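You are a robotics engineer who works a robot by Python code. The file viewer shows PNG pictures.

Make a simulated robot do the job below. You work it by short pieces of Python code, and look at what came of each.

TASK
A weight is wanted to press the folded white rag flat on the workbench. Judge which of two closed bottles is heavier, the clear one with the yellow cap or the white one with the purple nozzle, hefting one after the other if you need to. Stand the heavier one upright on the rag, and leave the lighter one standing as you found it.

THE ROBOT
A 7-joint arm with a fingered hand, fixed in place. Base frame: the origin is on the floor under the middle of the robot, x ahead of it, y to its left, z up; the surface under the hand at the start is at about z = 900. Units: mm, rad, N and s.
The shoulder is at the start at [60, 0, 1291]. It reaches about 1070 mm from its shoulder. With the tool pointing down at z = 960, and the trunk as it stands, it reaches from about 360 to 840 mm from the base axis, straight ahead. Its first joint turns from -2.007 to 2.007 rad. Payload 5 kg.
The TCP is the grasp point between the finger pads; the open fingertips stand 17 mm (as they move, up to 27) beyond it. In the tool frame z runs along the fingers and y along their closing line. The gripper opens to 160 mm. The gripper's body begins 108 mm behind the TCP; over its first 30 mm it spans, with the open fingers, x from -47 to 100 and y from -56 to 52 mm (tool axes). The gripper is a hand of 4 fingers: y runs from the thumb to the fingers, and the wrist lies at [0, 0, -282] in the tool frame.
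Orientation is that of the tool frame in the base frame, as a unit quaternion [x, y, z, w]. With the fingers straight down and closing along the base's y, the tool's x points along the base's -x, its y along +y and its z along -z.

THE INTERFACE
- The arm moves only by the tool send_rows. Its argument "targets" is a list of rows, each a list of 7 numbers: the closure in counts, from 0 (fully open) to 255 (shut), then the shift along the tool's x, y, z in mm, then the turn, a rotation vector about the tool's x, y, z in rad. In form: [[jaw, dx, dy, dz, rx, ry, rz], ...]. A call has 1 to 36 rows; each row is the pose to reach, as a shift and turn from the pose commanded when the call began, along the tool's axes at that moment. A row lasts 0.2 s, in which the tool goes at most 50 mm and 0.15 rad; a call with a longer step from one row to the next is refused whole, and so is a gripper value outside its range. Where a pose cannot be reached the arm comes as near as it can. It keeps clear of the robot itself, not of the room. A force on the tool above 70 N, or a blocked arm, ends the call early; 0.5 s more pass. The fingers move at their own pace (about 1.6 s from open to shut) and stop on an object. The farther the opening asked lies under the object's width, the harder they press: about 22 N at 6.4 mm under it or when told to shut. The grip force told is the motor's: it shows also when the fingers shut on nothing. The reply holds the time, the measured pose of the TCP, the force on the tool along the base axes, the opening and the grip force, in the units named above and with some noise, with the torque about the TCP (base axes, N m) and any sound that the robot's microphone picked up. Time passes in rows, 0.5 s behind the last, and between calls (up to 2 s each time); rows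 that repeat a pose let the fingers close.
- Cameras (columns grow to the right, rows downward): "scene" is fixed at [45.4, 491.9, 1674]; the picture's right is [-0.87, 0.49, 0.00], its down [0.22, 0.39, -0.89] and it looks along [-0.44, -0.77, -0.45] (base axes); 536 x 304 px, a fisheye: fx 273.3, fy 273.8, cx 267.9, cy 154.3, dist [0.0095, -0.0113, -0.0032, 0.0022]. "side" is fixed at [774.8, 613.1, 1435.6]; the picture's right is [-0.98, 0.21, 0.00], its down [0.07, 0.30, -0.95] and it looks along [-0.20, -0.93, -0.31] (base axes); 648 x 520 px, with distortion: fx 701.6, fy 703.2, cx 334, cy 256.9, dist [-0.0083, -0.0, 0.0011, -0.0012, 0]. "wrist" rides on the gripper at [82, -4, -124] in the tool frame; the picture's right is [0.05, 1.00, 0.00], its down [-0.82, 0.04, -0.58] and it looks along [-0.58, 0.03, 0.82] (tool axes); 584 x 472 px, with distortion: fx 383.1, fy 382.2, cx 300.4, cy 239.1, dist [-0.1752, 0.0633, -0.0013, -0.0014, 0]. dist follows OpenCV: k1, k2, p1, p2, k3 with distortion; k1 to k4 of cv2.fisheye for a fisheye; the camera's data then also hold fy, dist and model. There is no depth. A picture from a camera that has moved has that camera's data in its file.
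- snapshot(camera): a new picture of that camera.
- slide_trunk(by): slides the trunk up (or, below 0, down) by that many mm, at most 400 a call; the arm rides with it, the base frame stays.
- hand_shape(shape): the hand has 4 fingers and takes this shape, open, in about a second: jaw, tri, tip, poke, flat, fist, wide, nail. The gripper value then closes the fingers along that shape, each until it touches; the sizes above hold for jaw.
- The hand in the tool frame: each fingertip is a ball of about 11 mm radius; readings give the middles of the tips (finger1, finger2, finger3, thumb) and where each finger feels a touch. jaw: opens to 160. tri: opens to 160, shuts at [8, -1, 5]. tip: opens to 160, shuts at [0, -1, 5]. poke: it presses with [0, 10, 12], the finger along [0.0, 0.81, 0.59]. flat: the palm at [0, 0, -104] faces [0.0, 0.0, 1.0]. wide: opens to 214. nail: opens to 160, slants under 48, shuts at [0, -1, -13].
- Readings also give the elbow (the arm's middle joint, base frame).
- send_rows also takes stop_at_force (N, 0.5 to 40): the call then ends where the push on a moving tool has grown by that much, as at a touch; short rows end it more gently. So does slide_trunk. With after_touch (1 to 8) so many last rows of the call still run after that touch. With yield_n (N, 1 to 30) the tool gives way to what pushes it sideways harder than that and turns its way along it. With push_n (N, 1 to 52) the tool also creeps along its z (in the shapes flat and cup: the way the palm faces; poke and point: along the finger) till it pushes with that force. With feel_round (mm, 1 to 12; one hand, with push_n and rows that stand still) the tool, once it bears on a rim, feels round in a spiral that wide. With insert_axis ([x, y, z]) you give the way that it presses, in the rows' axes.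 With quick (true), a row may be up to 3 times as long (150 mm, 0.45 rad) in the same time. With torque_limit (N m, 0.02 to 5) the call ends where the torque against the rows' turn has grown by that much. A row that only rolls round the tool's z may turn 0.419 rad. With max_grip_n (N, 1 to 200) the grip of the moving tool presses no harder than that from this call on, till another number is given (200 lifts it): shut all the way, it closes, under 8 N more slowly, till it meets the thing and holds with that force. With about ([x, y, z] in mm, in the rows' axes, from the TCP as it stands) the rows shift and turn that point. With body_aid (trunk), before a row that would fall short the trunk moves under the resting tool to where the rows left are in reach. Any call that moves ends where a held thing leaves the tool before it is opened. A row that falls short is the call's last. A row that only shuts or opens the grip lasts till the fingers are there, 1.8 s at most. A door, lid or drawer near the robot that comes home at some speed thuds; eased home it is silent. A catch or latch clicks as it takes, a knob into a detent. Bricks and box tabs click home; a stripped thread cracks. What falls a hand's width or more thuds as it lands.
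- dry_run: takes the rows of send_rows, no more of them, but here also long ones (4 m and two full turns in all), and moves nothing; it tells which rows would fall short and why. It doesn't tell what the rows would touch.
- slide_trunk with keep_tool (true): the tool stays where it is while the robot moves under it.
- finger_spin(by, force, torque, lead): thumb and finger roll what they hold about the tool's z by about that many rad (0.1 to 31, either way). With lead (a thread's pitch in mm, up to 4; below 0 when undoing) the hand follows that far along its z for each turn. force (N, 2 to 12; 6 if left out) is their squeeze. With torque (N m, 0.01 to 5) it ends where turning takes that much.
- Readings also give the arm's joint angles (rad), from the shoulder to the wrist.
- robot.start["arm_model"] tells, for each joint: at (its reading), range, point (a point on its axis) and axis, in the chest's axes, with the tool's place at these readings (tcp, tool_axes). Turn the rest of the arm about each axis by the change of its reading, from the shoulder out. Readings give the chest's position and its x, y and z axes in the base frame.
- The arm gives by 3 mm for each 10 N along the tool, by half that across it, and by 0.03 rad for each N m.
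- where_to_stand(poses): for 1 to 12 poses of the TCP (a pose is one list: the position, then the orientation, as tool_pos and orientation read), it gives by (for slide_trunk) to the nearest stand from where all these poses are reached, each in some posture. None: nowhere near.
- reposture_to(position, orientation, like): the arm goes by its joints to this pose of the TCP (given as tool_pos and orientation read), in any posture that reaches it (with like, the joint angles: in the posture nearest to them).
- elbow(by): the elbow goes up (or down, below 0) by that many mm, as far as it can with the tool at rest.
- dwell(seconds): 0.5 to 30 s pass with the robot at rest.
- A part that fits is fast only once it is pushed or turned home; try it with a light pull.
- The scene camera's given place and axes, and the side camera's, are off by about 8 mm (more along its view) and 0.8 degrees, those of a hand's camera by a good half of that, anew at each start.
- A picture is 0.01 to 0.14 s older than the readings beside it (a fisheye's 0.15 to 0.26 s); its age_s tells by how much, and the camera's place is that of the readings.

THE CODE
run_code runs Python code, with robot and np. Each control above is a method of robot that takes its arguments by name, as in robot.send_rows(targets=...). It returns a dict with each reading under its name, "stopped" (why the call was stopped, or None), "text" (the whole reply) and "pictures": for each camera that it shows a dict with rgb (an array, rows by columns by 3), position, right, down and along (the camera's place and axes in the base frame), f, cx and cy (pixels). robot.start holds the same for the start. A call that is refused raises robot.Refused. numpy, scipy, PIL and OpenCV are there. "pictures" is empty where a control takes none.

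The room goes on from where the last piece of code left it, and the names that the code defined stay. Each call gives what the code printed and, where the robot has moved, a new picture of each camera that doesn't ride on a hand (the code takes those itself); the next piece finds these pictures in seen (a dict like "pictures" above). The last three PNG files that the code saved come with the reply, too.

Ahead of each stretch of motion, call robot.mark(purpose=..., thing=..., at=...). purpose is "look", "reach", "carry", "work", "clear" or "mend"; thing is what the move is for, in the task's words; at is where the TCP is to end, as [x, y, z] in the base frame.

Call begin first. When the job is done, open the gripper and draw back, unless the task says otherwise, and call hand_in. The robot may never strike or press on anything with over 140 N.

Request:
begin()

```text
The code runs in /workdir/runs/start0.
time: 0.0
tool_pos: [414.4, -409.0, 1185.4]
orientation: [0.0, 1.0, -0.001, 0.0]
contact_force: [-0.2, 0.7, -0.9]
torque: [0.02, -0.01, 0.05]
width: 160.2
finger_force: 0.1
shape: jaw
fingertips: [[29.8, 90.1, 6.6], [0.0, 90.6, 7.0], [-29.9, 89.0, 6.5], [0.2, -92.4, 4.4]]
joint angles: [1.159, 0.408, 0.38, 1.717, -0.511, 1.232, -2.632]
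elbow: [147.4, -167.2, 1631.9]
trunk travel left (down, up): [-900.0, 90.0]
chest position: [0.7, 0.0, 1291.3]
chest axes: [[1.0, 0.0, 0.0], [0.0, 1.0, 0.0001], [0.0, -0.0001, 1.0]]
at 0 s; pictures: scene, side
```

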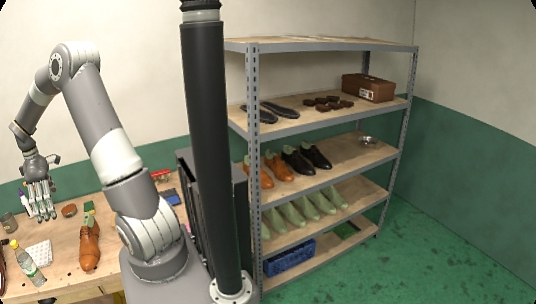

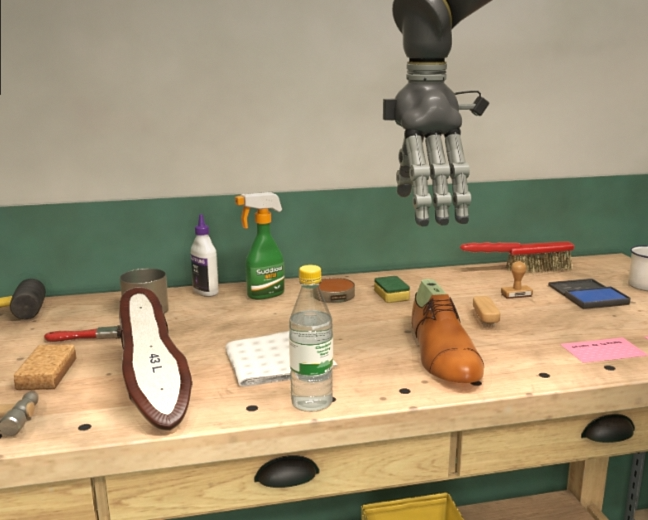

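```python
from PIL import Image
import cv2, json
s=robot.start
print({k:v for k,v in s.items() if k not in('pictures',)})
for k,p in s['pictures'].items():
    print(k,{a:b for a,b in p.items() if a!='rgb'})
w=robot.snapshot(camera='wrist')
print(w.keys())
pw=w['pictures']['wrist']
print({a:b for a,b in pw.items() if a!='rgb'})
Image.fromarray(pw['rgb']).resize((1168,944),Image.LANCZOS).save('w0.png')
Image.fromarray(s['pictures']['side']['rgb']).crop((100,160,420,440)).resize((1280,1120),Image.LANCZOS).save('s0.png')
Image.fromarray(s['pictures']['scene']['rgb']).crop((0,140,200,304)).resize((1200,984),Image.LANCZOS).save('c0.png')
```

```text
{'stopped': None, 'text': 'time: 0.0\ntool_pos: [414.4, -409.0, 1185.4]\norientation: [0.0, 1.0, -0.001, 0.0]\ncontact_force: [-0.2, 0.7, -0.9]\ntorque: [0.02, -0.01, 0.05]\nwidth: 160.2\nfinger_force: 0.1\nshape: jaw\nfingertips: [[29.8, 90.1, 6.6], [0.0, 90.6, 7.0], [-29.9, 89.0, 6.5], [0.2, -92.4, 4.4]]\njoint angles: [1.159, 0.408, 0.38, 1.717, -0.511, 1.232, -2.632]\nelbow: [147.4, -167.2, 1631.9]\ntrunk travel left (down, up): [-900.0, 90.0]\nchest position: [0.7, 0.0, 1291.3]\nchest axes: [[1.0, 0.0, 0.0], [0.0, 1.0, 0.0001], [0.0, -0.0001, 1.0]]', 'time': 0.0, 'tool_pos': [414.4, -409.0, 1185.4], 'orientation': [0.0, 1.0, -0.001, 0.0], 'contact_force': [-0.2, 0.7, -0.9], 'torque': [0.02, -0.01, 0.05], 'width': 160.2, 'finger_force': 0.1, 'shape': 'jaw', 'fingertips': [[29.8, 90.1, 6.6], [0.0, 90.6, 7.0], [-29.9, 89.0, 6.5], [0.2, -92.4, 4.4]], 'joint angles': [1.159, 0.408, 0.38, 1.717, -0.511, 1.232, -2.632], 'elbow': [147.4, -167.2, 1631.9], 'trunk travel left (down, up)': [-900.0, 90.0], 'chest position': [0.7, 0.0, 1291.3], 'chest axes': [[1.0, 0.0, 0.0], [0.0, 1.0, 0.0001], [0.0, -0.0001, 1.0]], 'arm_model': {'at': [1.15907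, 0.40876, 0.37978, 1.71775, -0.51086, 1.23185, -2.63248], 'range': [[-1.95477, 1.95477], [-0.31416, 2.70526], [-2.56563, 2.56563], [0.03491, 2.56563], [-2.86234, 2.86234], [-2.86234, 2.86234], [-3.00197, 3.00197]], 'point': [[60.0, 0.1, -99.9], [60.0, 0.1, 0.1], [78.4, -42.2, 106.6], [148.4, -165.8, 340.5], [240.3, -255.8, 311.4], [414.1, -408.8, 177.9], [414.2, -408.8, 107.9]], 'axis': [[0.0, -0.0001, -1.0], [0.9165, 0.4001, 0.0], [0.159, -0.3642, 0.9177], [0.715, 0.6834, 0.1473], [0.6502, -0.5726, -0.4994], [0.7565, 0.4215, -0.5], [0.0002, 0.0, -1.0]], 'slides': [False, False, False, False, False, False, False], 'tcp': [414.2, -408.8, -103.8], 'tool_axes': [[-1.0, 0.0007, -0.0002], [0.0007, 1.0, 0.0], [0.0002, 0.0, -1.0]]}}
scene {'position': array([  45.4,  491.9, 1674. ]), 'right': array([-0.8693,  0.4943,  0.    ]), 'down': array([ 0.2244,  0.3946, -0.8911]), 'along': array([-0.4405, -0.7746, -0.4539]), 'f': 273.3, 'cx': 267.9, 'cy': 154.3, 'fy': 273.8, 'dist': array([ 0.0095, -0.0113, -0.0032,  0.0022]), 'model': 'fisheye', 'age_s': 0.25}
wrist {'position': array([ 333.1, -413.6, 1309.9]), 'right': array([-0.0512,  0.9987,  0.0012]), 'down': array([0.815 , 0.0411, 0.578 ]), 'along': array([ 0.5772,  0.0306, -0.8161]), 'f': 383.1, 'cx': 300.4, 'cy': 239.1, 'fy': 382.2, 'dist': array([-0.1752,  0.0633, -0.0013, -0.0014,  0.    ]), 'model': 'radial', 'age_s': 0.107}
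side {'position': array([ 774.8,  613.1, 1435.6]), 'right': array([-0.9773,  0.212 ,  0.    ]), 'down': array([ 0.0652,  0.3003, -0.9516]), 'along': array([-0.2018, -0.93  , -0.3073]), 'f': 701.6, 'cx': 334.0, 'cy': 256.9, 'fy': 703.2, 'dist': array([-0.0083, -0.    ,  0.0011, -0.0012,  0.    ]), 'model': 'radial', 'age_s': 0.134}
dict_keys(['stopped', 'text', 'taken', 'pictures'])
{'position': array([ 333.1, -413.6, 1309.9]), 'right': array([-0.0512,  0.9987,  0.0012]), 'down': array([0.815 , 0.0411, 0.578 ]), 'along': array([ 0.5772,  0.0306, -0.8161]), 'f': 383.1, 'cx': 300.4, 'cy': 239.1, 'fy': 382.2, 'dist': array([-0.1752,  0.0633, -0.0013, -0.0014,  0.    ]), 'model': 'radial', 'age_s': 0.107}
at 0 s; pictures: w0.png, s0.png, c0.png
```

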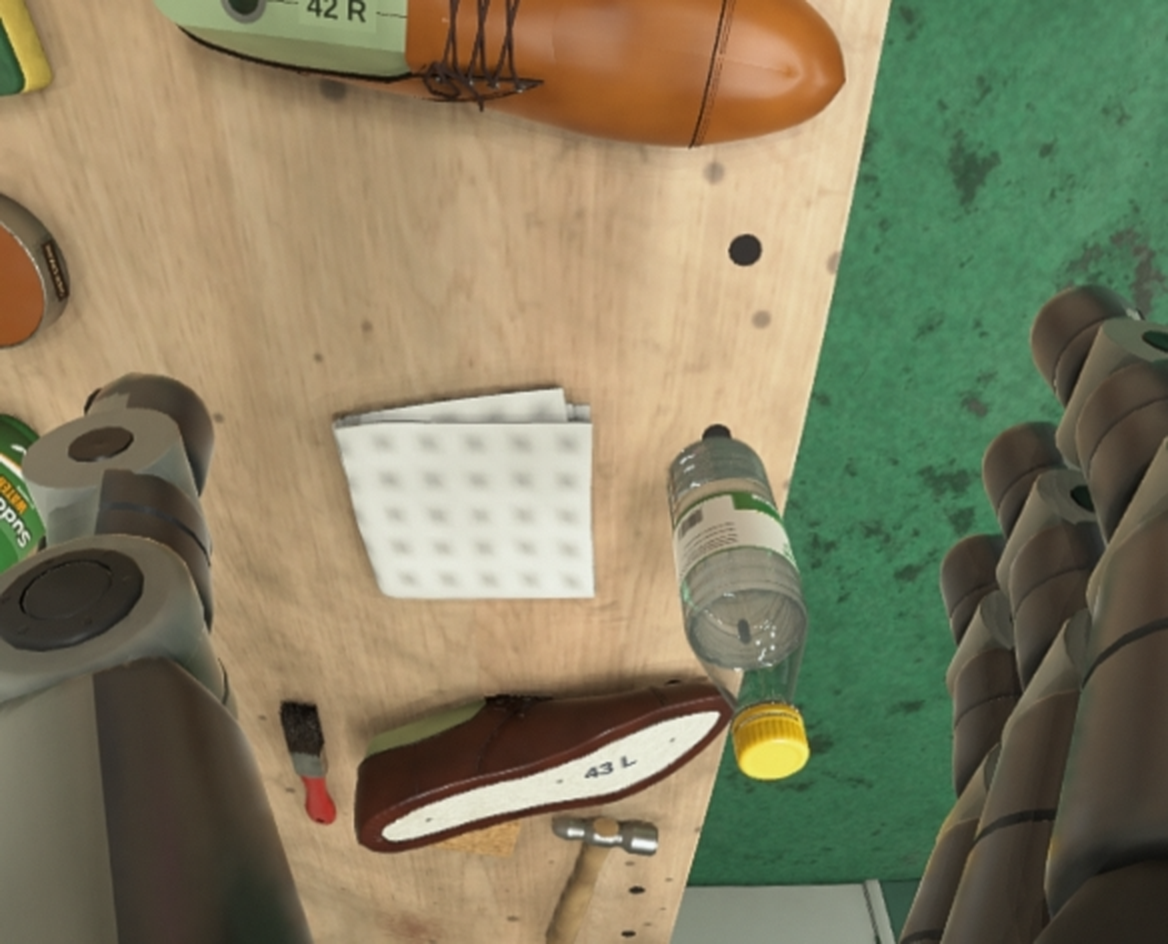

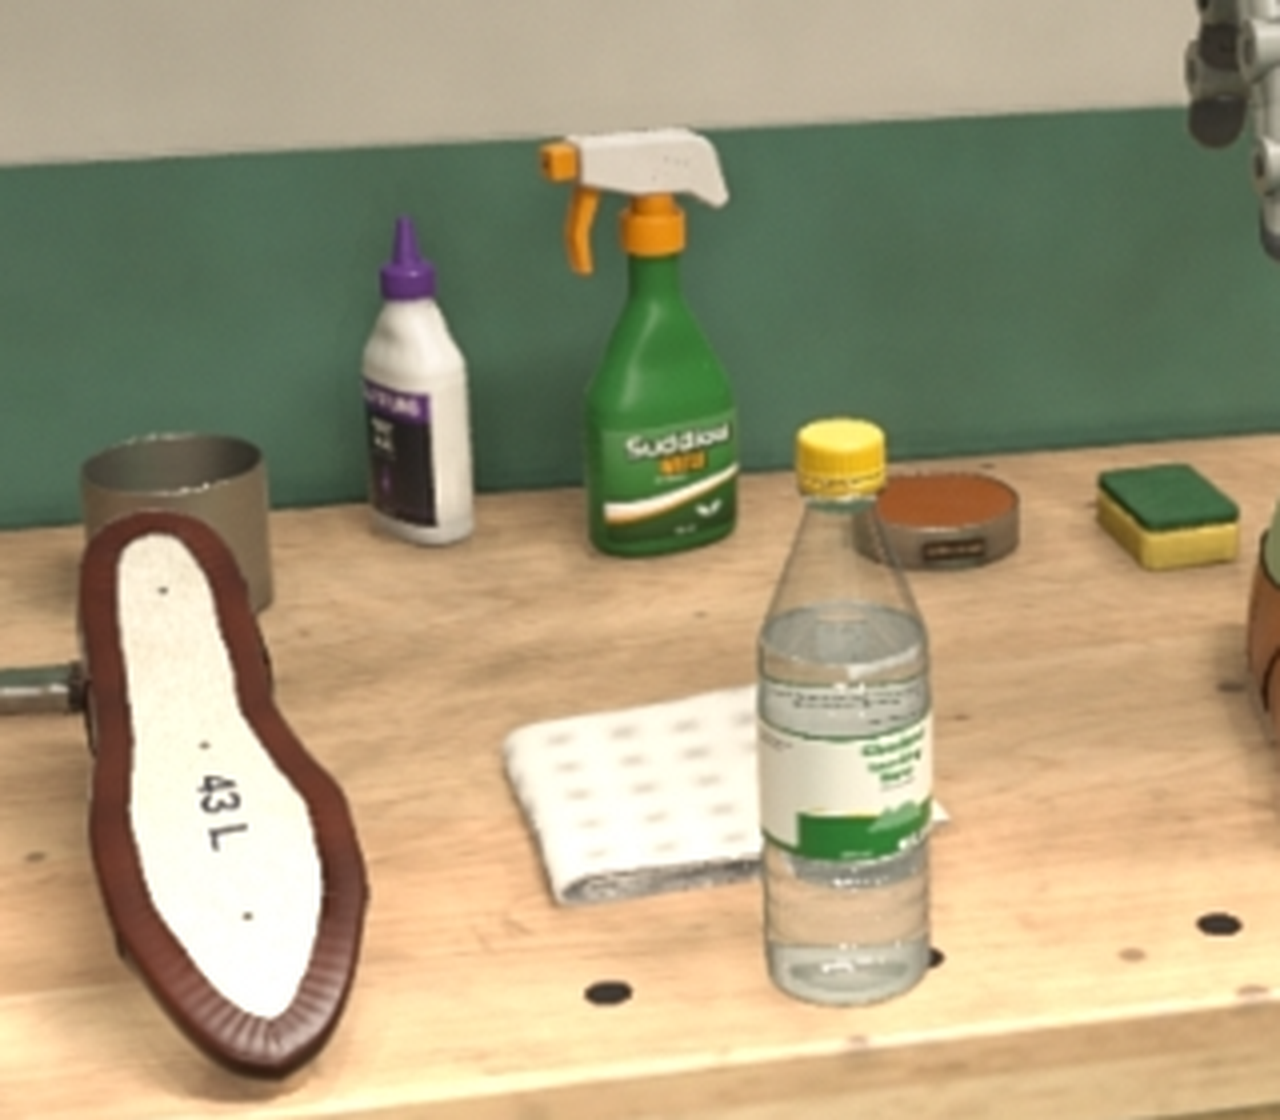

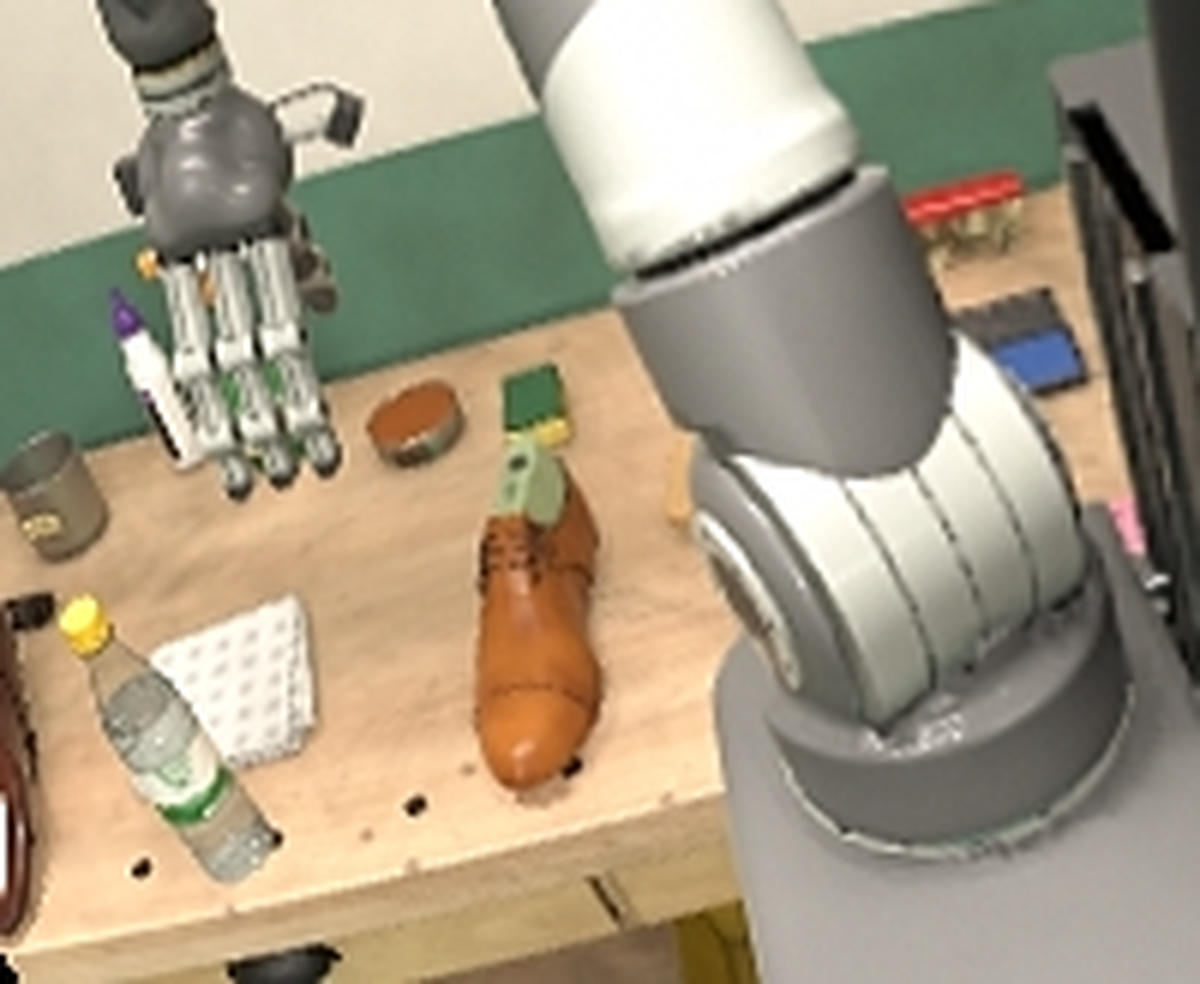

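```python
from scipy.spatial.transform import Rotation as Rot
side=s['pictures']['side']; scene=s['pictures']['scene']; w0=pw
def Kof(p): return np.array([[p['f'],0,p['cx']],[0,p['fy'],p['cy']],[0,0,1.]])
def Rof(p): return np.array([p['right'],p['down'],p['along']]).T
def ray(p,u,v):
    pt=np.array([[[u,v]]],float)
    if p['model']=='fisheye': n=cv2.fisheye.undistortPoints(pt,Kof(p),np.array(p['dist']))[0,0]
    else: n=cv2.undistortPointsIter(pt,Kof(p),np.array(p['dist']),None,None,(3,100,1e-9))[0,0]
    d=Rof(p)@np.array([n[0],n[1],1]); return np.array(p['position']),d/np.linalg.norm(d)
def proj(p,X):
    X=np.atleast_2d(np.array(X,float)); c=(X-p['position'])@Rof(p)
    if p['model']=='fisheye': return cv2.fisheye.projectPoints(c[:,None,:],np.zeros(3),np.zeros(3),Kof(p),np.array(p['dist']))[0][:,0]
    return cv2.projectPoints(c,np.zeros(3),np.zeros(3),Kof(p),np.array(p['dist']))[0][:,0]
def onz(p,u,v,z):
    o,d=ray(p,u,v); return o+d*(z-o[2])/d[2]
def tri(*obs):
    A=np.zeros((3,3));b=np.zeros(3);rs=[ray(*o) for o in obs]
    for o,d in rs:
        M=np.eye(3)-np.outer(d,d);A+=M;b+=M@o
    X=np.linalg.solve(A,b)
    return X.round(1),[round(np.linalg.norm(np.cross(X-o,d)),1) for o,d in rs]
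S=lambda x,y:(side,100+(x+.5)/4-.5,160+(y+.5)/4-.5)
C=lambda x,y:(scene,(x+.5)/6-.5,140+(y+.5)/6-.5)
W=lambda x,y:(w0,(x+.5)/2-.5,(y+.5)/2-.5)
print('cap top',tri(S(842,437),W(773,752),C(80,612)),tri(S(842,437),W(773,752)))
print('hole1',tri(S(1219,924),W(745,250),C(414,805)),tri(S(1219,924),W(745,250)))
print('hole2',tri(S(922,958),W(716,435),C(271,838)))
print('rag',tri(S(505,737),W(383,596),C(152,652)),tri(S(560,890),W(594,597)))
print('nozzle',tri(S(404,217),C(117,290)))
for nm,o in dict(h1s=S(1219,924),h1w=W(745,250),h1c=C(414,805),h3s=S(608,993),h3c=C(141,868),wb=S(425,535),cb=S(850,975),sp=S(665,540)).items():
    print(nm,onz(*o,900).round(1))
for o in [W(335,425),W(590,420),W(594,597),W(383,596)]: print('ragw',onz(*o,910).round(1))
for o in [S(30,520),S(600,485),S(1200,435)]: print('wall',onz(*o,900).round(1))
for o in [W(890,0),W(790,490),W(680,900)]: print('edge',onz(*o,900).round(1))
```

```text
cap top (array([ 614.5, -318.7, 1114.2]), [np.float64(7.2), np.float64(4.6), np.float64(6.7)]) (array([ 609.2, -323.1, 1113.8]), [np.float64(3.8), np.float64(3.8)])
hole1 (array([ 465.4, -322.8,  900.9]), [np.float64(6.3), np.float64(4.4), np.float64(7.1)]) (array([ 461.5, -325.5,  899. ]), [np.float64(3.5), np.float64(3.5)])
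hole2 (array([ 585.1, -322.7,  900.6]), [np.float64(7.3), np.float64(4.8), np.float64(7.3)])
rag (array([ 728.7, -546.2,  907.8]), [np.float64(8.9), np.float64(6.8), np.float64(8.7)]) (array([ 713.6, -396.2,  909.3]), [np.float64(6.3), np.float64(6.3)])
nozzle (array([ 747.3, -807.7, 1081.7]), [np.float64(4.0), np.float64(4.0)])
h1s [ 459.4 -321.1  900. ]
h1w [ 464.6 -327.   900. ]
h1c [ 473.6 -323.8  900. ]
h3s [ 698.2 -319.3  900. ]
h3c [ 711.9 -318.8  900. ]
wb [ 744.7 -818.4  900. ]
cb [ 607.6 -313.1  900. ]
sp [ 620.2 -783.7  900. ]
ragw [ 583.4 -565.8  910. ]
ragw [ 572.6 -407.7  910. ]
ragw [ 721.  -398.5  910. ]
ragw [ 729.4 -552.7  910. ]
wall [ 953.3 -887.3  900. ]
wall [ 645.4 -877.2  900. ]
wall [ 290.  -888.8  900. ]
edge [ 332.7 -273.1  900. ]
edge [ 626.  -271.3  900. ]
edge [1231.  -273.2  900. ]
at 0 s; pictures: none, as the robot has not moved
```

```python
def Rtool(az,pitch,roll=0):
    # z along azimuth az (deg), pitched down by pitch (deg); tool x up-ish (camera above)
    a,p=np.radians([az,pitch])
    z=np.array([np.cos(a)*np.cos(p),np.sin(a)*np.cos(p),-np.sin(p)])
    x=np.array([np.cos(a)*np.sin(p),np.sin(a)*np.sin(p),np.cos(p)])
    y=np.cross(z,x)
    return Rot.from_matrix(np.array([x,y,z]).T)*Rot.from_rotvec([0,0,np.radians(roll)])
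for az in(-50,-60,-70):
  for pit in (0,10,20,30,45):
    for z in (985,1040):
      try: r=robot.where_to_stand(poses=[[746,-812,z]+list(Rtool(az,pit).as_quat())]); print(az,pit,z,r['text'][:160].replace('\n',' '))
      except robot.Refused as e: print(az,pit,z,'ref',e)
ims=[robot.snapshot(camera='side')['pictures']['side']['rgb'].astype(float) for i in range(8)]
sm=np.mean(ims,0).astype(np.uint8)
Image.fromarray(sm).crop((170,185,300,310)).resize((1300,1250),Image.BICUBIC).save('s1.png')
ims=[robot.snapshot(camera='scene')['pictures']['scene']['rgb'].astype(float) for i in range(8)]
cm=np.mean(ims,0).astype(np.uint8)
Image.fromarray(cm).crop((0,175,80,245)).resize((1120,980),Image.BICUBIC).save('c1.png')
```

```text
-50 0 985 by: None
-50 0 1040 by: None
-50 10 985 by: None
-50 10 1040 by: None
-50 20 985 by: None
-50 20 1040 by: None
-50 30 985 by: None
-50 30 1040 by: None
-50 45 985 by: None
-50 45 1040 by: None
-60 0 985 by: None
-60 0 1040 by: None
-60 10 985 by: None
-60 10 1040 by: None
-60 20 985 by: None
-60 20 1040 by: None
-60 30 985 by: None
-60 30 1040 by: None
-60 45 985 by: None
-60 45 1040 by: None
-70 0 985 by: None
-70 0 1040 by: None
-70 10 985 by: None
-70 10 1040 by: None
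-70 20 985 by: None
-70 20 1040 by: None
-70 30 985 by: None
-70 30 1040 by: None
-70 45 985 by: None
-70 45 1040 by: None
at 0 s; pictures: scene, side, s1.png, c1.png
```

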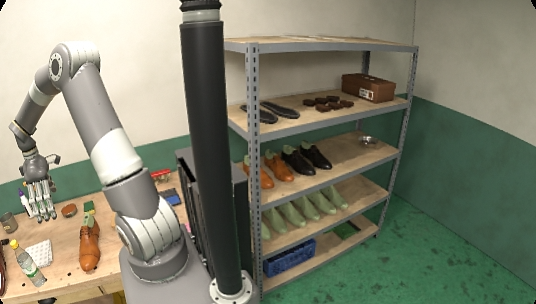

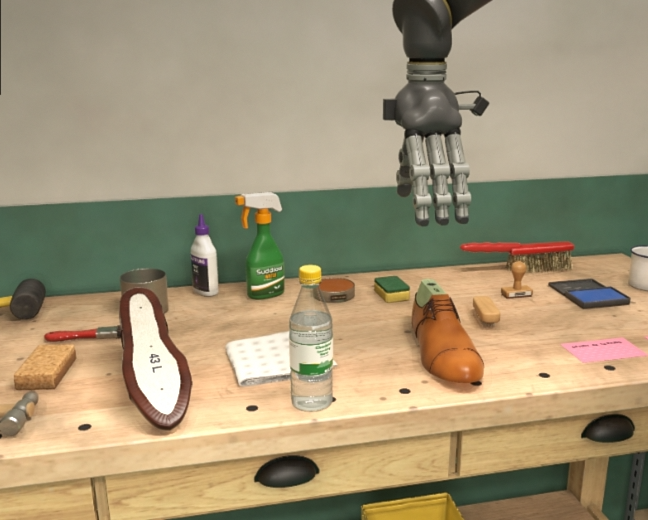

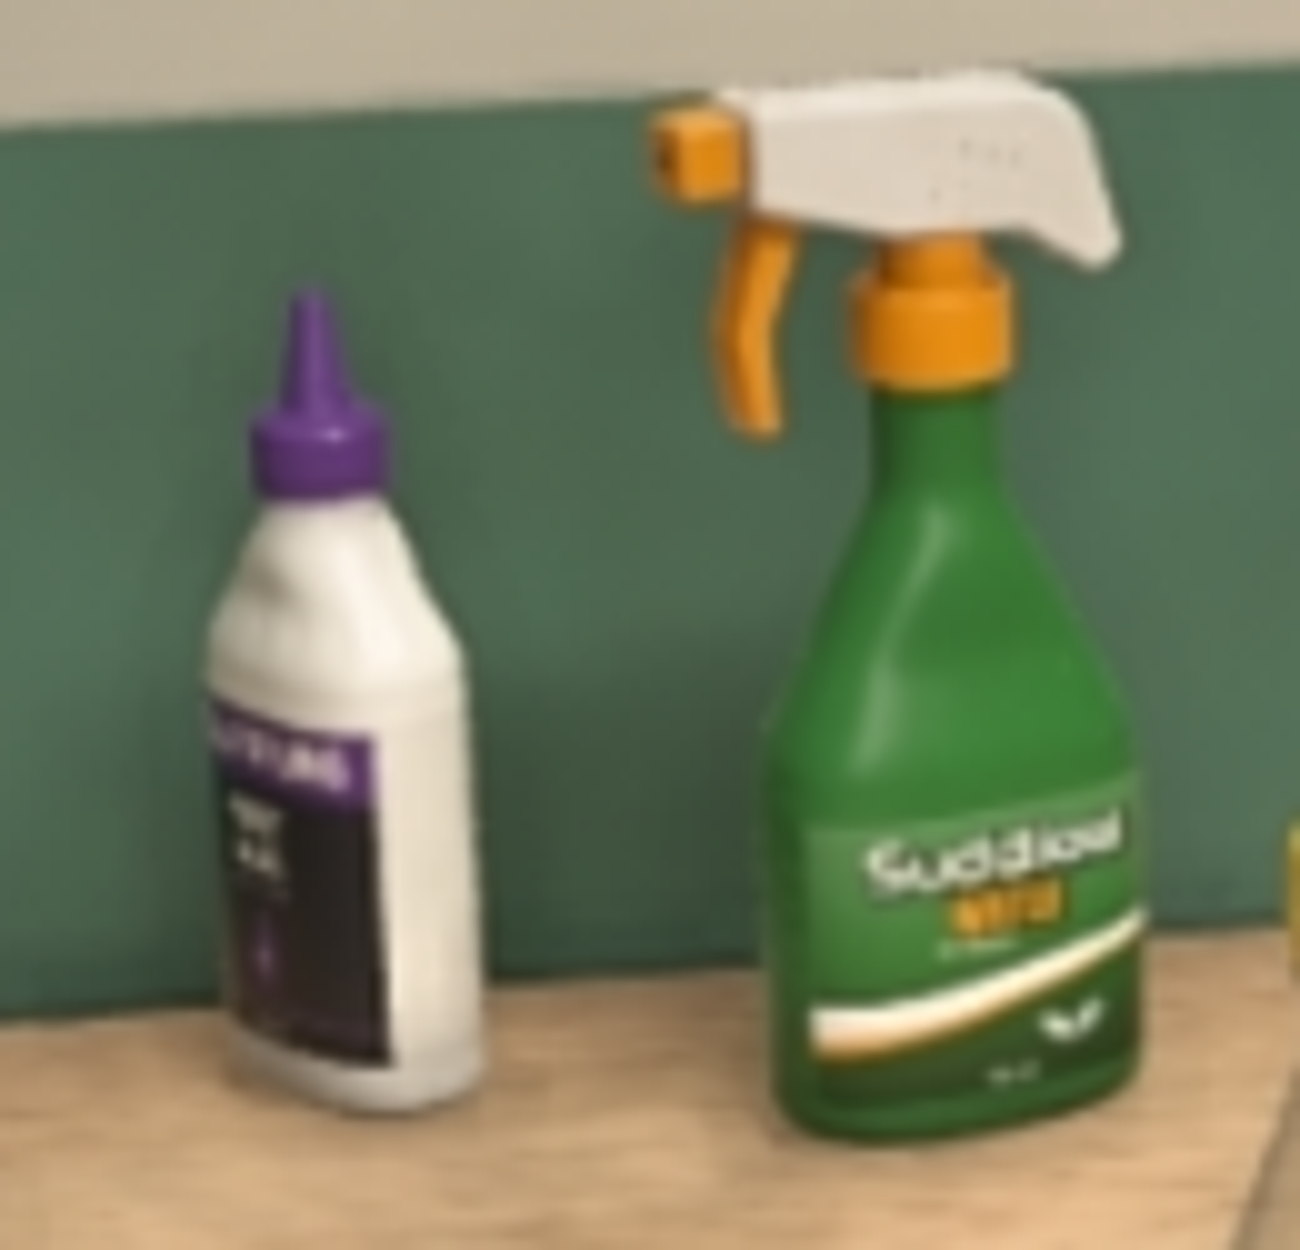

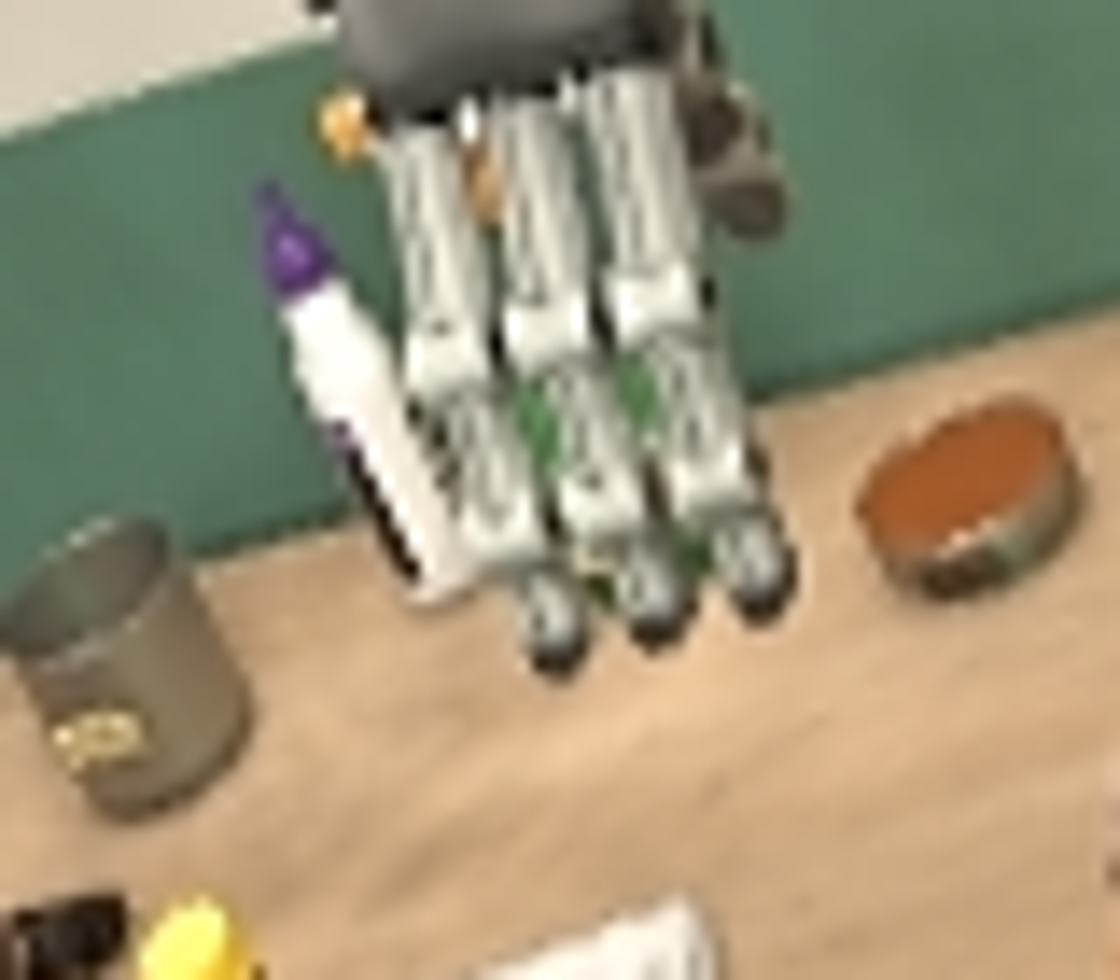

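```python
d=np.array([686,-812.]);L=np.linalg.norm(d);d/=L;print(L)
for rr in (960,1000,1020,1035,1050):
  for pit in (0,10,25):
    p=np.array([60,0])+d*rr
    r=robot.where_to_stand(poses=[[p[0],p[1],1000]+list(Rtool(-50,pit).as_quat())]); print(rr,pit,r['text'][:100])
S1=lambda x,y:(side,170+(x+.5)/10-.5,185+(y+.5)/10-.5)
def ony(p,u,v,y):
    o,d=ray(p,u,v); return o+d*(y-o[1])/d[1]
print('white');
for o in [(310,288),(252,450),(388,445),(210,660),(467,670),(228,1060),(487,1070)]: print(o,ony(*S1(*o),-812).round(1))
print('clear')
for o in [(842,437),(798,460),(887,458),(803,505),(760,640),(928,640),(762,800),(933,800),(768,960),(930,960),(845,638)]: print(o,ony(*S(*o),-320).round(1))
print(onz(*S(848,1003),900),onz(*S1(385,1115),900))
Image.fromarray(sm).crop((270,255,360,420)).resize((720,1320),Image.BICUBIC).save('s2.png')
ims=[robot.snapshot(camera='wrist')['pictures']['wrist']['rgb'].astype(float) for i in range(6)]
wm=np.mean(ims,0).astype(np.uint8)
Image.fromarray(wm).crop((300,190,440,410)).resize((840,1320),Image.BICUBIC).save('w1.png')
```

```text
1062.9863592727802
960 0 by: -200.0
960 10 by: -200.0
960 25 by: -100.0
1000 0 by: -200.0
1000 10 by: -200.0
1000 25 by: None
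1020 0 by: -200.0
1020 10 by: -200.0
1020 25 by: None
1035 0 by: None
1035 10 by: None
1035 25 by: None
1050 0 by: None
1050 10 by: None
1050 25 by: None
white
(310, 288) [ 746.  -812.  1077.8]
(252, 450) [ 759.7 -812.  1044.1]
(388, 445) [ 732.  -812.  1043.5]
(210, 660) [ 770.9 -812.   999.5]
(467, 670) [ 718.4 -812.   993.8]
(228, 1060) [ 772.6 -812.   911. ]
(487, 1070) [ 718.7 -812.   904.4]
clear
(842, 437) [ 607.2 -320.  1111.8]
(798, 460) [ 623.2 -320.  1104.3]
(887, 458) [ 590.9 -320.  1102.6]
(803, 505) [ 621.6 -320.  1087.1]
(760, 640) [ 638.2 -320.  1036.4]
(928, 640) [ 575.9 -320.  1030.8]
(762, 800) [ 638.7 -320.   972.6]
(933, 800) [ 574.  -320.   965.9]
(768, 960) [ 637.7 -320.   906.2]
(930, 960) [ 575.2 -320.   898.7]
(845, 638) [ 606.9 -320.  1034.4]
[ 612.041653   -293.14678046  900.        ] [ 740.87442258 -801.37796467  900.        ]
at 0 s; pictures: scene, side, s2.png, w1.png
```

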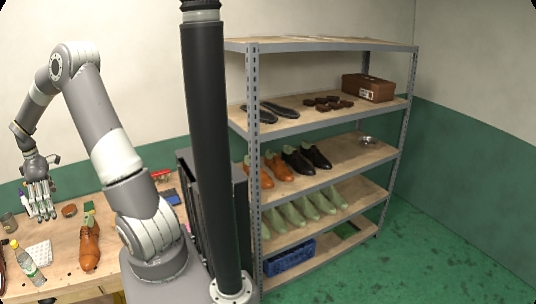

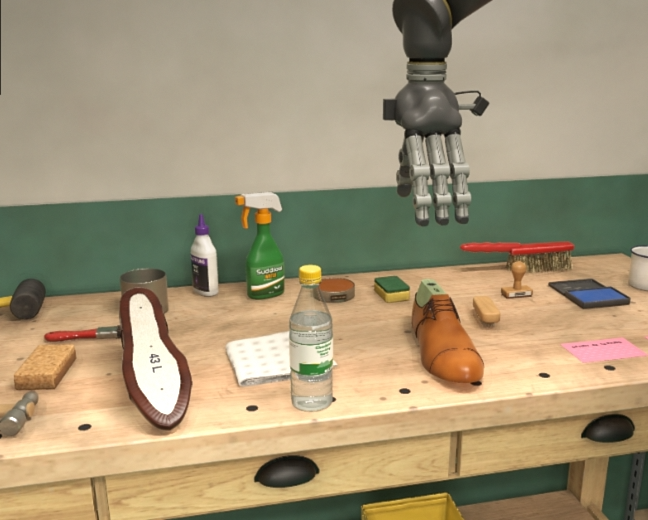

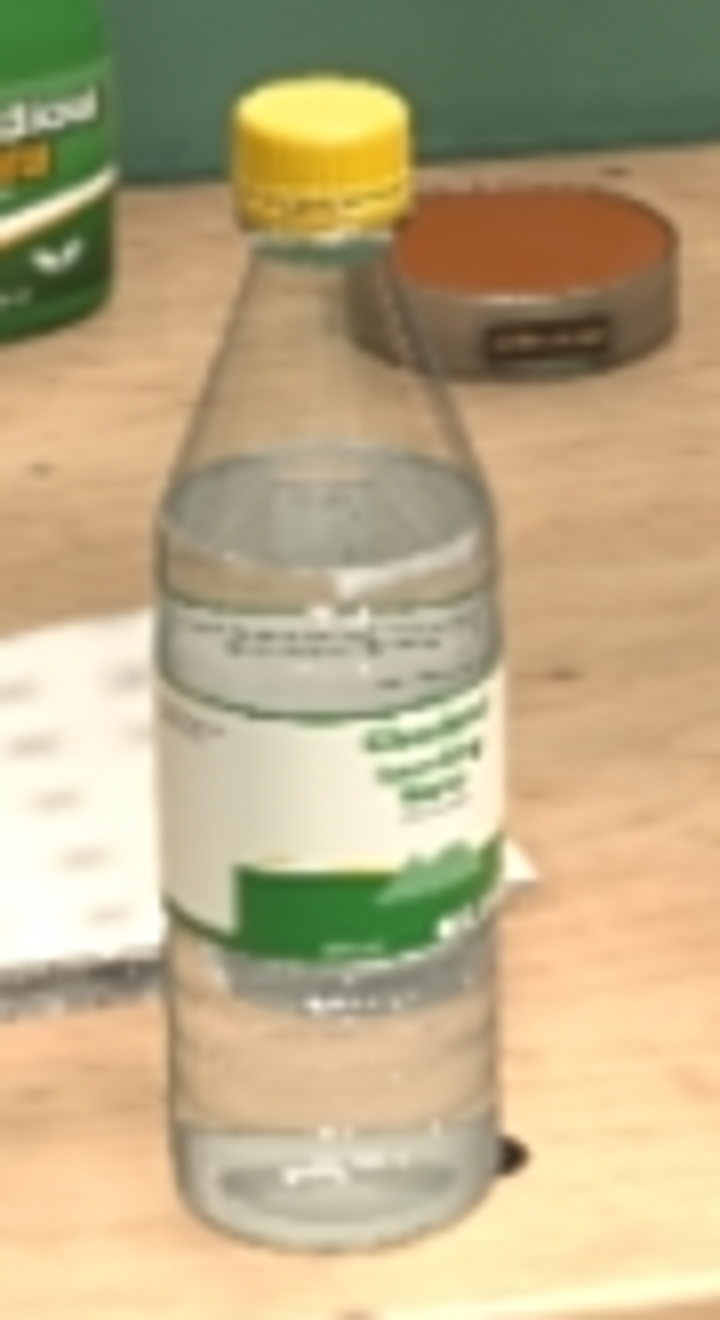

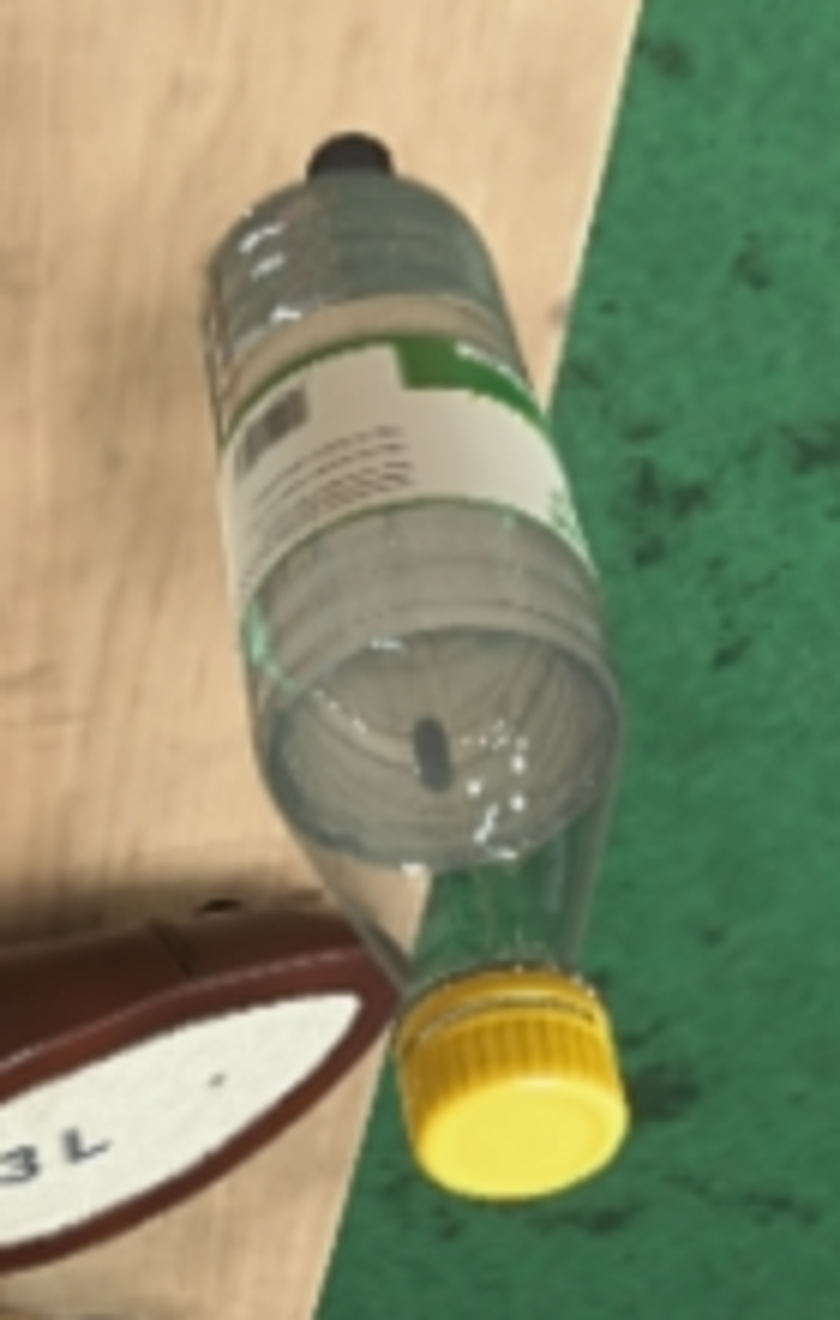

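```python
cmdP=np.array([414.4,-409.0,1185.4]); cmdR=Rot.from_quat([0,1,0,0])
def rows_for(poses,P0=None,R0=None):
    P0=cmdP if P0 is None else P0; R0=cmdR if R0 is None else R0
    return [[float(j)]+list(map(float,R0.inv().apply(np.array(p,float)-P0)))+list(map(float,(R0.inv()*R).as_rotvec())) for j,p,R in poses]
Rd=Rot.from_quat([0,1,0,0])
for yaw in (0,-20,-35):
    R=Rot.from_euler('z',yaw,degrees=True)*Rd
    ps=[(70,[609,-321,1160],R),(70,[609,-321,1022],R),(70,[609,-321,1070],R),(70,[650,-480,1070],R),(70,[650,-480,1030],R),(70,[650,-480,1165],R),(70,[560,-440,1200],R)]
    print(yaw,robot.dry_run(targets=rows_for(ps))['text'])
    print(robot.where_to_stand(poses=[list(p)+list(r.as_quat()) for j,p,r in ps])['text'])
```

```text
0 every row is in reach
fingertips at the last pose, as now bent (base frame): [[530.0, -350.0, 1195.0], [560.0, -350.0, 1195.0], [590.0, -350.0, 1195.0], [560.0, -532.0, 1198.0]]
by: None
-20 every row is in reach
fingertips at the last pose, as now bent (base frame): [[562.0, -345.0, 1195.0], [591.0, -355.0, 1195.0], [619.0, -366.0, 1195.0], [528.0, -526.0, 1198.0]]
by: None
-35 every row is in reach
fingertips at the last pose, as now bent (base frame): [[587.0, -349.0, 1195.0], [611.0, -366.0, 1195.0], [636.0, -384.0, 1195.0], [507.0, -515.0, 1198.0]]
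by: None
at 0 s; pictures: scene, side
```

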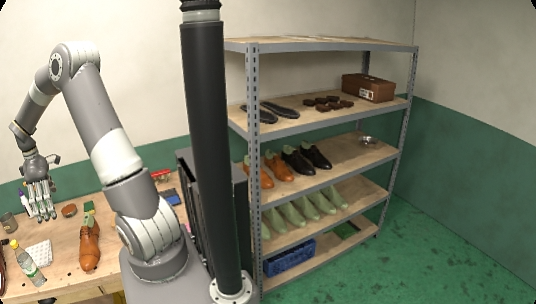

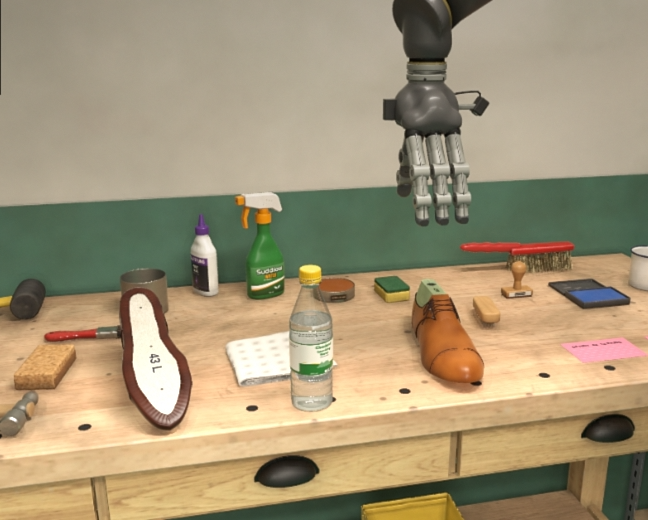

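```python
from scipy.interpolate import CubicSpline
def path(pts,n,j0,j1):
    pts=np.array([cmdP]+[np.array(p,float) for p in pts])
    t=np.r_[0,np.cumsum(np.linalg.norm(np.diff(pts,axis=0),axis=1))]
    cs=CubicSpline(t,pts,bc_type='natural')
    u=np.arange(1,n+1)/n; e=u*u*(3-2*u)
    return [(j0+(j1-j0)*a,cs(a*t[-1]),cmdR) for a in e]
def go(ps,**kw):
    global cmdP
    r=robot.send_rows(targets=rows_for(ps),**kw)
    cmdP=np.array(ps[-1][1],float) if not r['stopped'] else np.array(r['tool_pos'])
    print(r['text']); return r
robot.mark(purpose='reach',thing='clear bottle with the yellow cap',at=[609,-321,1160])
r=go(path([[609,-321,1160]],8,0,70))
w1=robot.snapshot(camera='wrist')['pictures']['wrist']
Image.fromarray(w1['rgb']).resize((1168,944),Image.LANCZOS).save('w1.png')
print({a:b for a,b in w1.items() if a!='rgb'})
```

```text
time: 2.1
tool_pos: [608.7, -320.3, 1161.2]
orientation: [0.0, 1.0, -0.001, -0.001]
contact_force: [0.4, 0.3, -0.3]
torque: [0.0, -0.01, 0.0]
width: 118.5
finger_force: 0.1
shape: jaw
fingertips: [[30.0, 68.8, 6.3], [0.0, 68.8, 5.6], [-29.8, 69.7, 5.9], [-0.7, -72.3, 4.5]]
joint angles: [0.771, 0.674, 0.379, 1.368, -0.639, 1.356, -2.316]
elbow: [263.9, -176.1, 1571.9]
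joints allow a turn about the tool's z of: [6.283, -0.873]
trunk travel left (down, up): [-900.0, 90.0]
chest position: [0.6, -0.1, 1291.3]
chest axes: [[1.0, 0.0, 0.0], [0.0, 1.0, 0.0001], [0.0, -0.0001, 1.0]]
{'position': array([ 527.5, -325.1, 1286. ]), 'right': array([-5.150e-02,  9.987e-01, -1.000e-04]), 'down': array([0.8156, 0.0421, 0.577 ]), 'along': array([ 0.5763,  0.0297, -0.8167]), 'f': 383.1, 'cx': 300.4, 'cy': 239.1, 'fy': 382.2, 'dist': array([-0.1752,  0.0633, -0.0013, -0.0014,  0.    ]), 'model': 'radial', 'age_s': 0.103}
at 2 s; pictures: scene, side, w1.png
```

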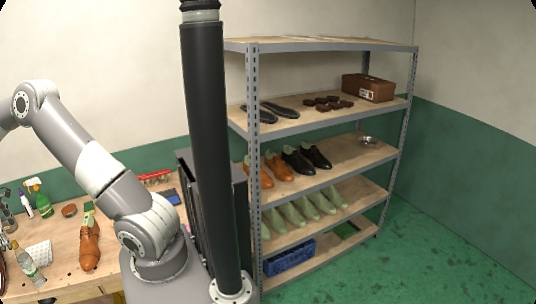

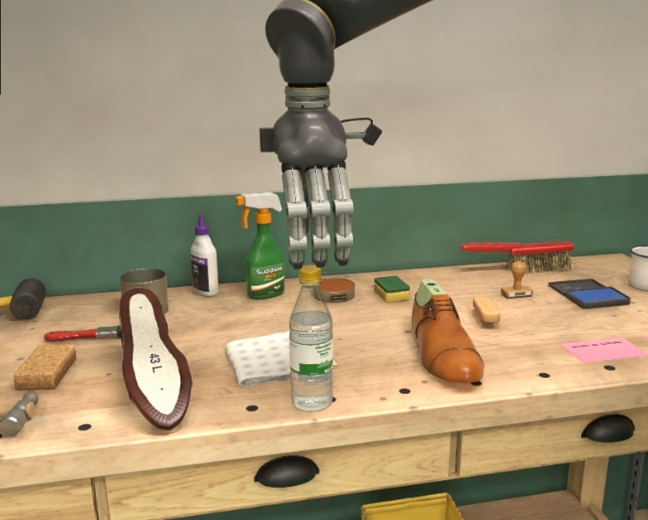

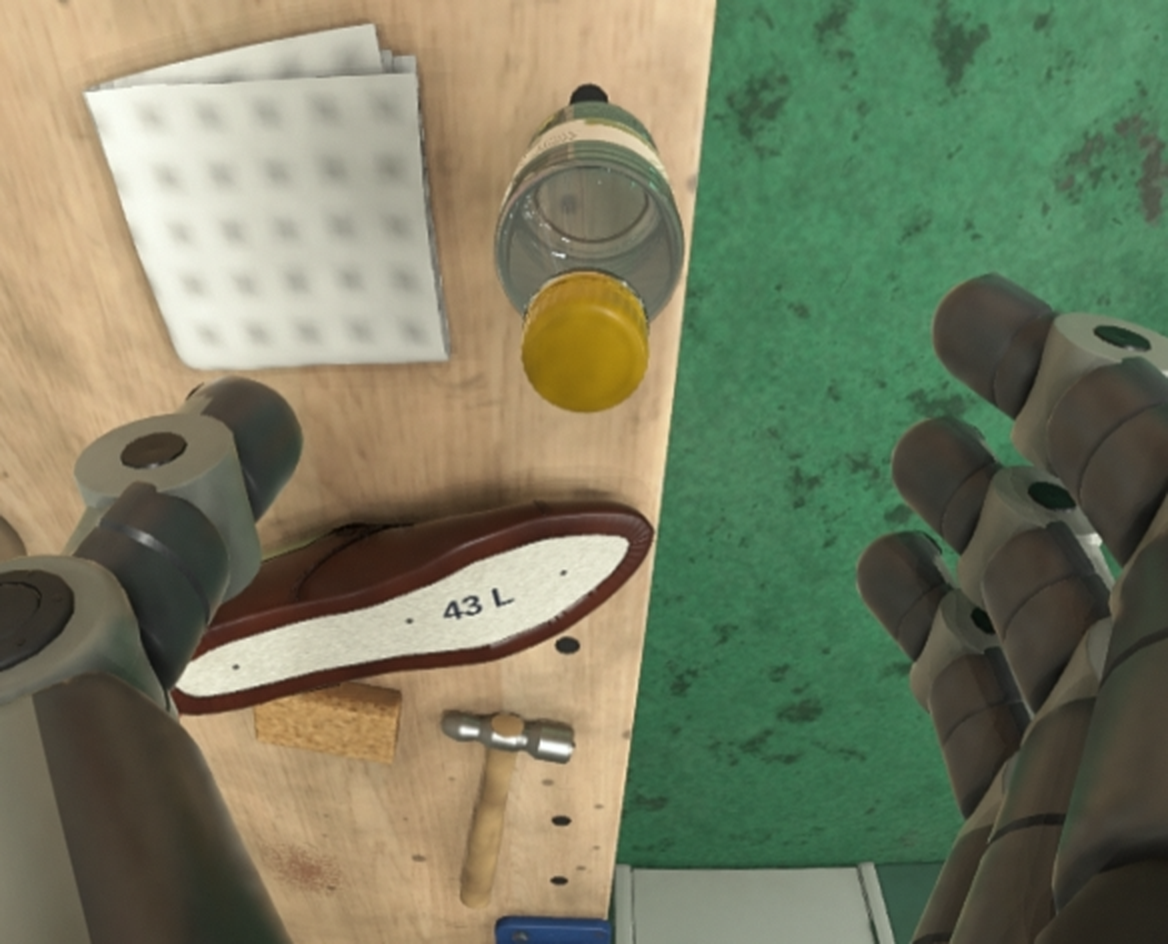

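```python
W1=lambda x,y:(w1,(x+.5)/2-.5,(y+.5)/2-.5)
print('cap',tri(W(773,752),W1(585,354)),tri(W(773,752),W1(585,354),S(842,437)))
print('water',tri(W(748,628),W1(590,245)))
print('hole2',tri(W(716,433),W1(589,95)))
cs=[tri(W(*a),W1(*b)) for a,b in [((335,427),(87,93)),((590,421),(414,74)),((594,597),(447,359)),((383,596),(185,366))]]
for c in cs: print(c)
print(np.mean([c[0] for c in cs],0))
# finger tips as a check of the hand camera's own offset
P=np.array(r['tool_pos']);Rm=Rot.from_quat(r['orientation'])
for t in r['fingertips']:
    X=P+Rm.apply(t); print(X.round(1),(proj(w1,X)[0]*2+.5).round(), proj(seen['side'],X)[0].round(1))
im=cv2.resize(w1['rgb'],None,fx=2,fy=2,interpolation=cv2.INTER_CUBIC)
def circ(im,p,c,rad,sc=2,col=(255,0,0)):
    a=np.linspace(0,2*np.pi,60);X=np.c_[c[0]+rad*np.cos(a),c[1]+rad*np.sin(a),np.full(60,c[2])]
    cv2.polylines(im,[((proj(p,X)+.5)*sc-.5).round().astype(np.int32)],True,col,1)
cap=tri(W(773,752),W1(585,354))[0]
for z,rad in[(cap[2],15.5),(1034,31.5),(902,30)]: circ(im,w1,[cap[0],cap[1],z],rad)
for t in r['fingertips']:
    X=P+Rm.apply(t); u=proj(w1,X)[0]*2+.5; cv2.circle(im,tuple(int(a) for a in u),int(2*383*11/np.linalg.norm(X-w1['position'])),(0,255,255),1)
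Image.fromarray(im).save('w1o.png')
Image.fromarray(seen['side']['rgb']).crop((250,150,400,330)).resize((900,1080),Image.BICUBIC).save('s3.png')
```

```text
cap (array([ 609.5, -325. , 1117.9]), [np.float64(0.2), np.float64(0.2)]) (array([ 609.8, -323.8, 1114. ]), [np.float64(3.1), np.float64(1.6), np.float64(4.6)])
water (array([ 605.6, -325.5, 1047.1]), [np.float64(1.0), np.float64(1.0)])
hole2 (array([ 578.5, -328.7,  908.4]), [np.float64(0.8), np.float64(0.8)])
(array([ 578.2, -561.9,  920.5]), [np.float64(0.1), np.float64(0.1)])
(array([ 571. , -407.5,  913.6]), [np.float64(0.2), np.float64(0.2)])
(array([ 713.5, -398.5,  917.4]), [np.float64(0.3), np.float64(0.3)])
(array([ 724.5, -550.7,  914.4]), [np.float64(0.6), np.float64(0.6)])
[ 646.8   -479.65   916.475]
[ 578.7 -251.5 1154.8] [973. 317.] [340.3 252.9]
[ 608.7 -251.5 1155.5] [931. 450.] [318.1 253.9]
[ 638.5 -250.6 1155.1] [896. 556.] [295.8 255.9]
[ 609.4 -392.6 1156.8] [250. 427.] [299.7 225.2]
at 2 s; pictures: w1o.png, s3.png
```

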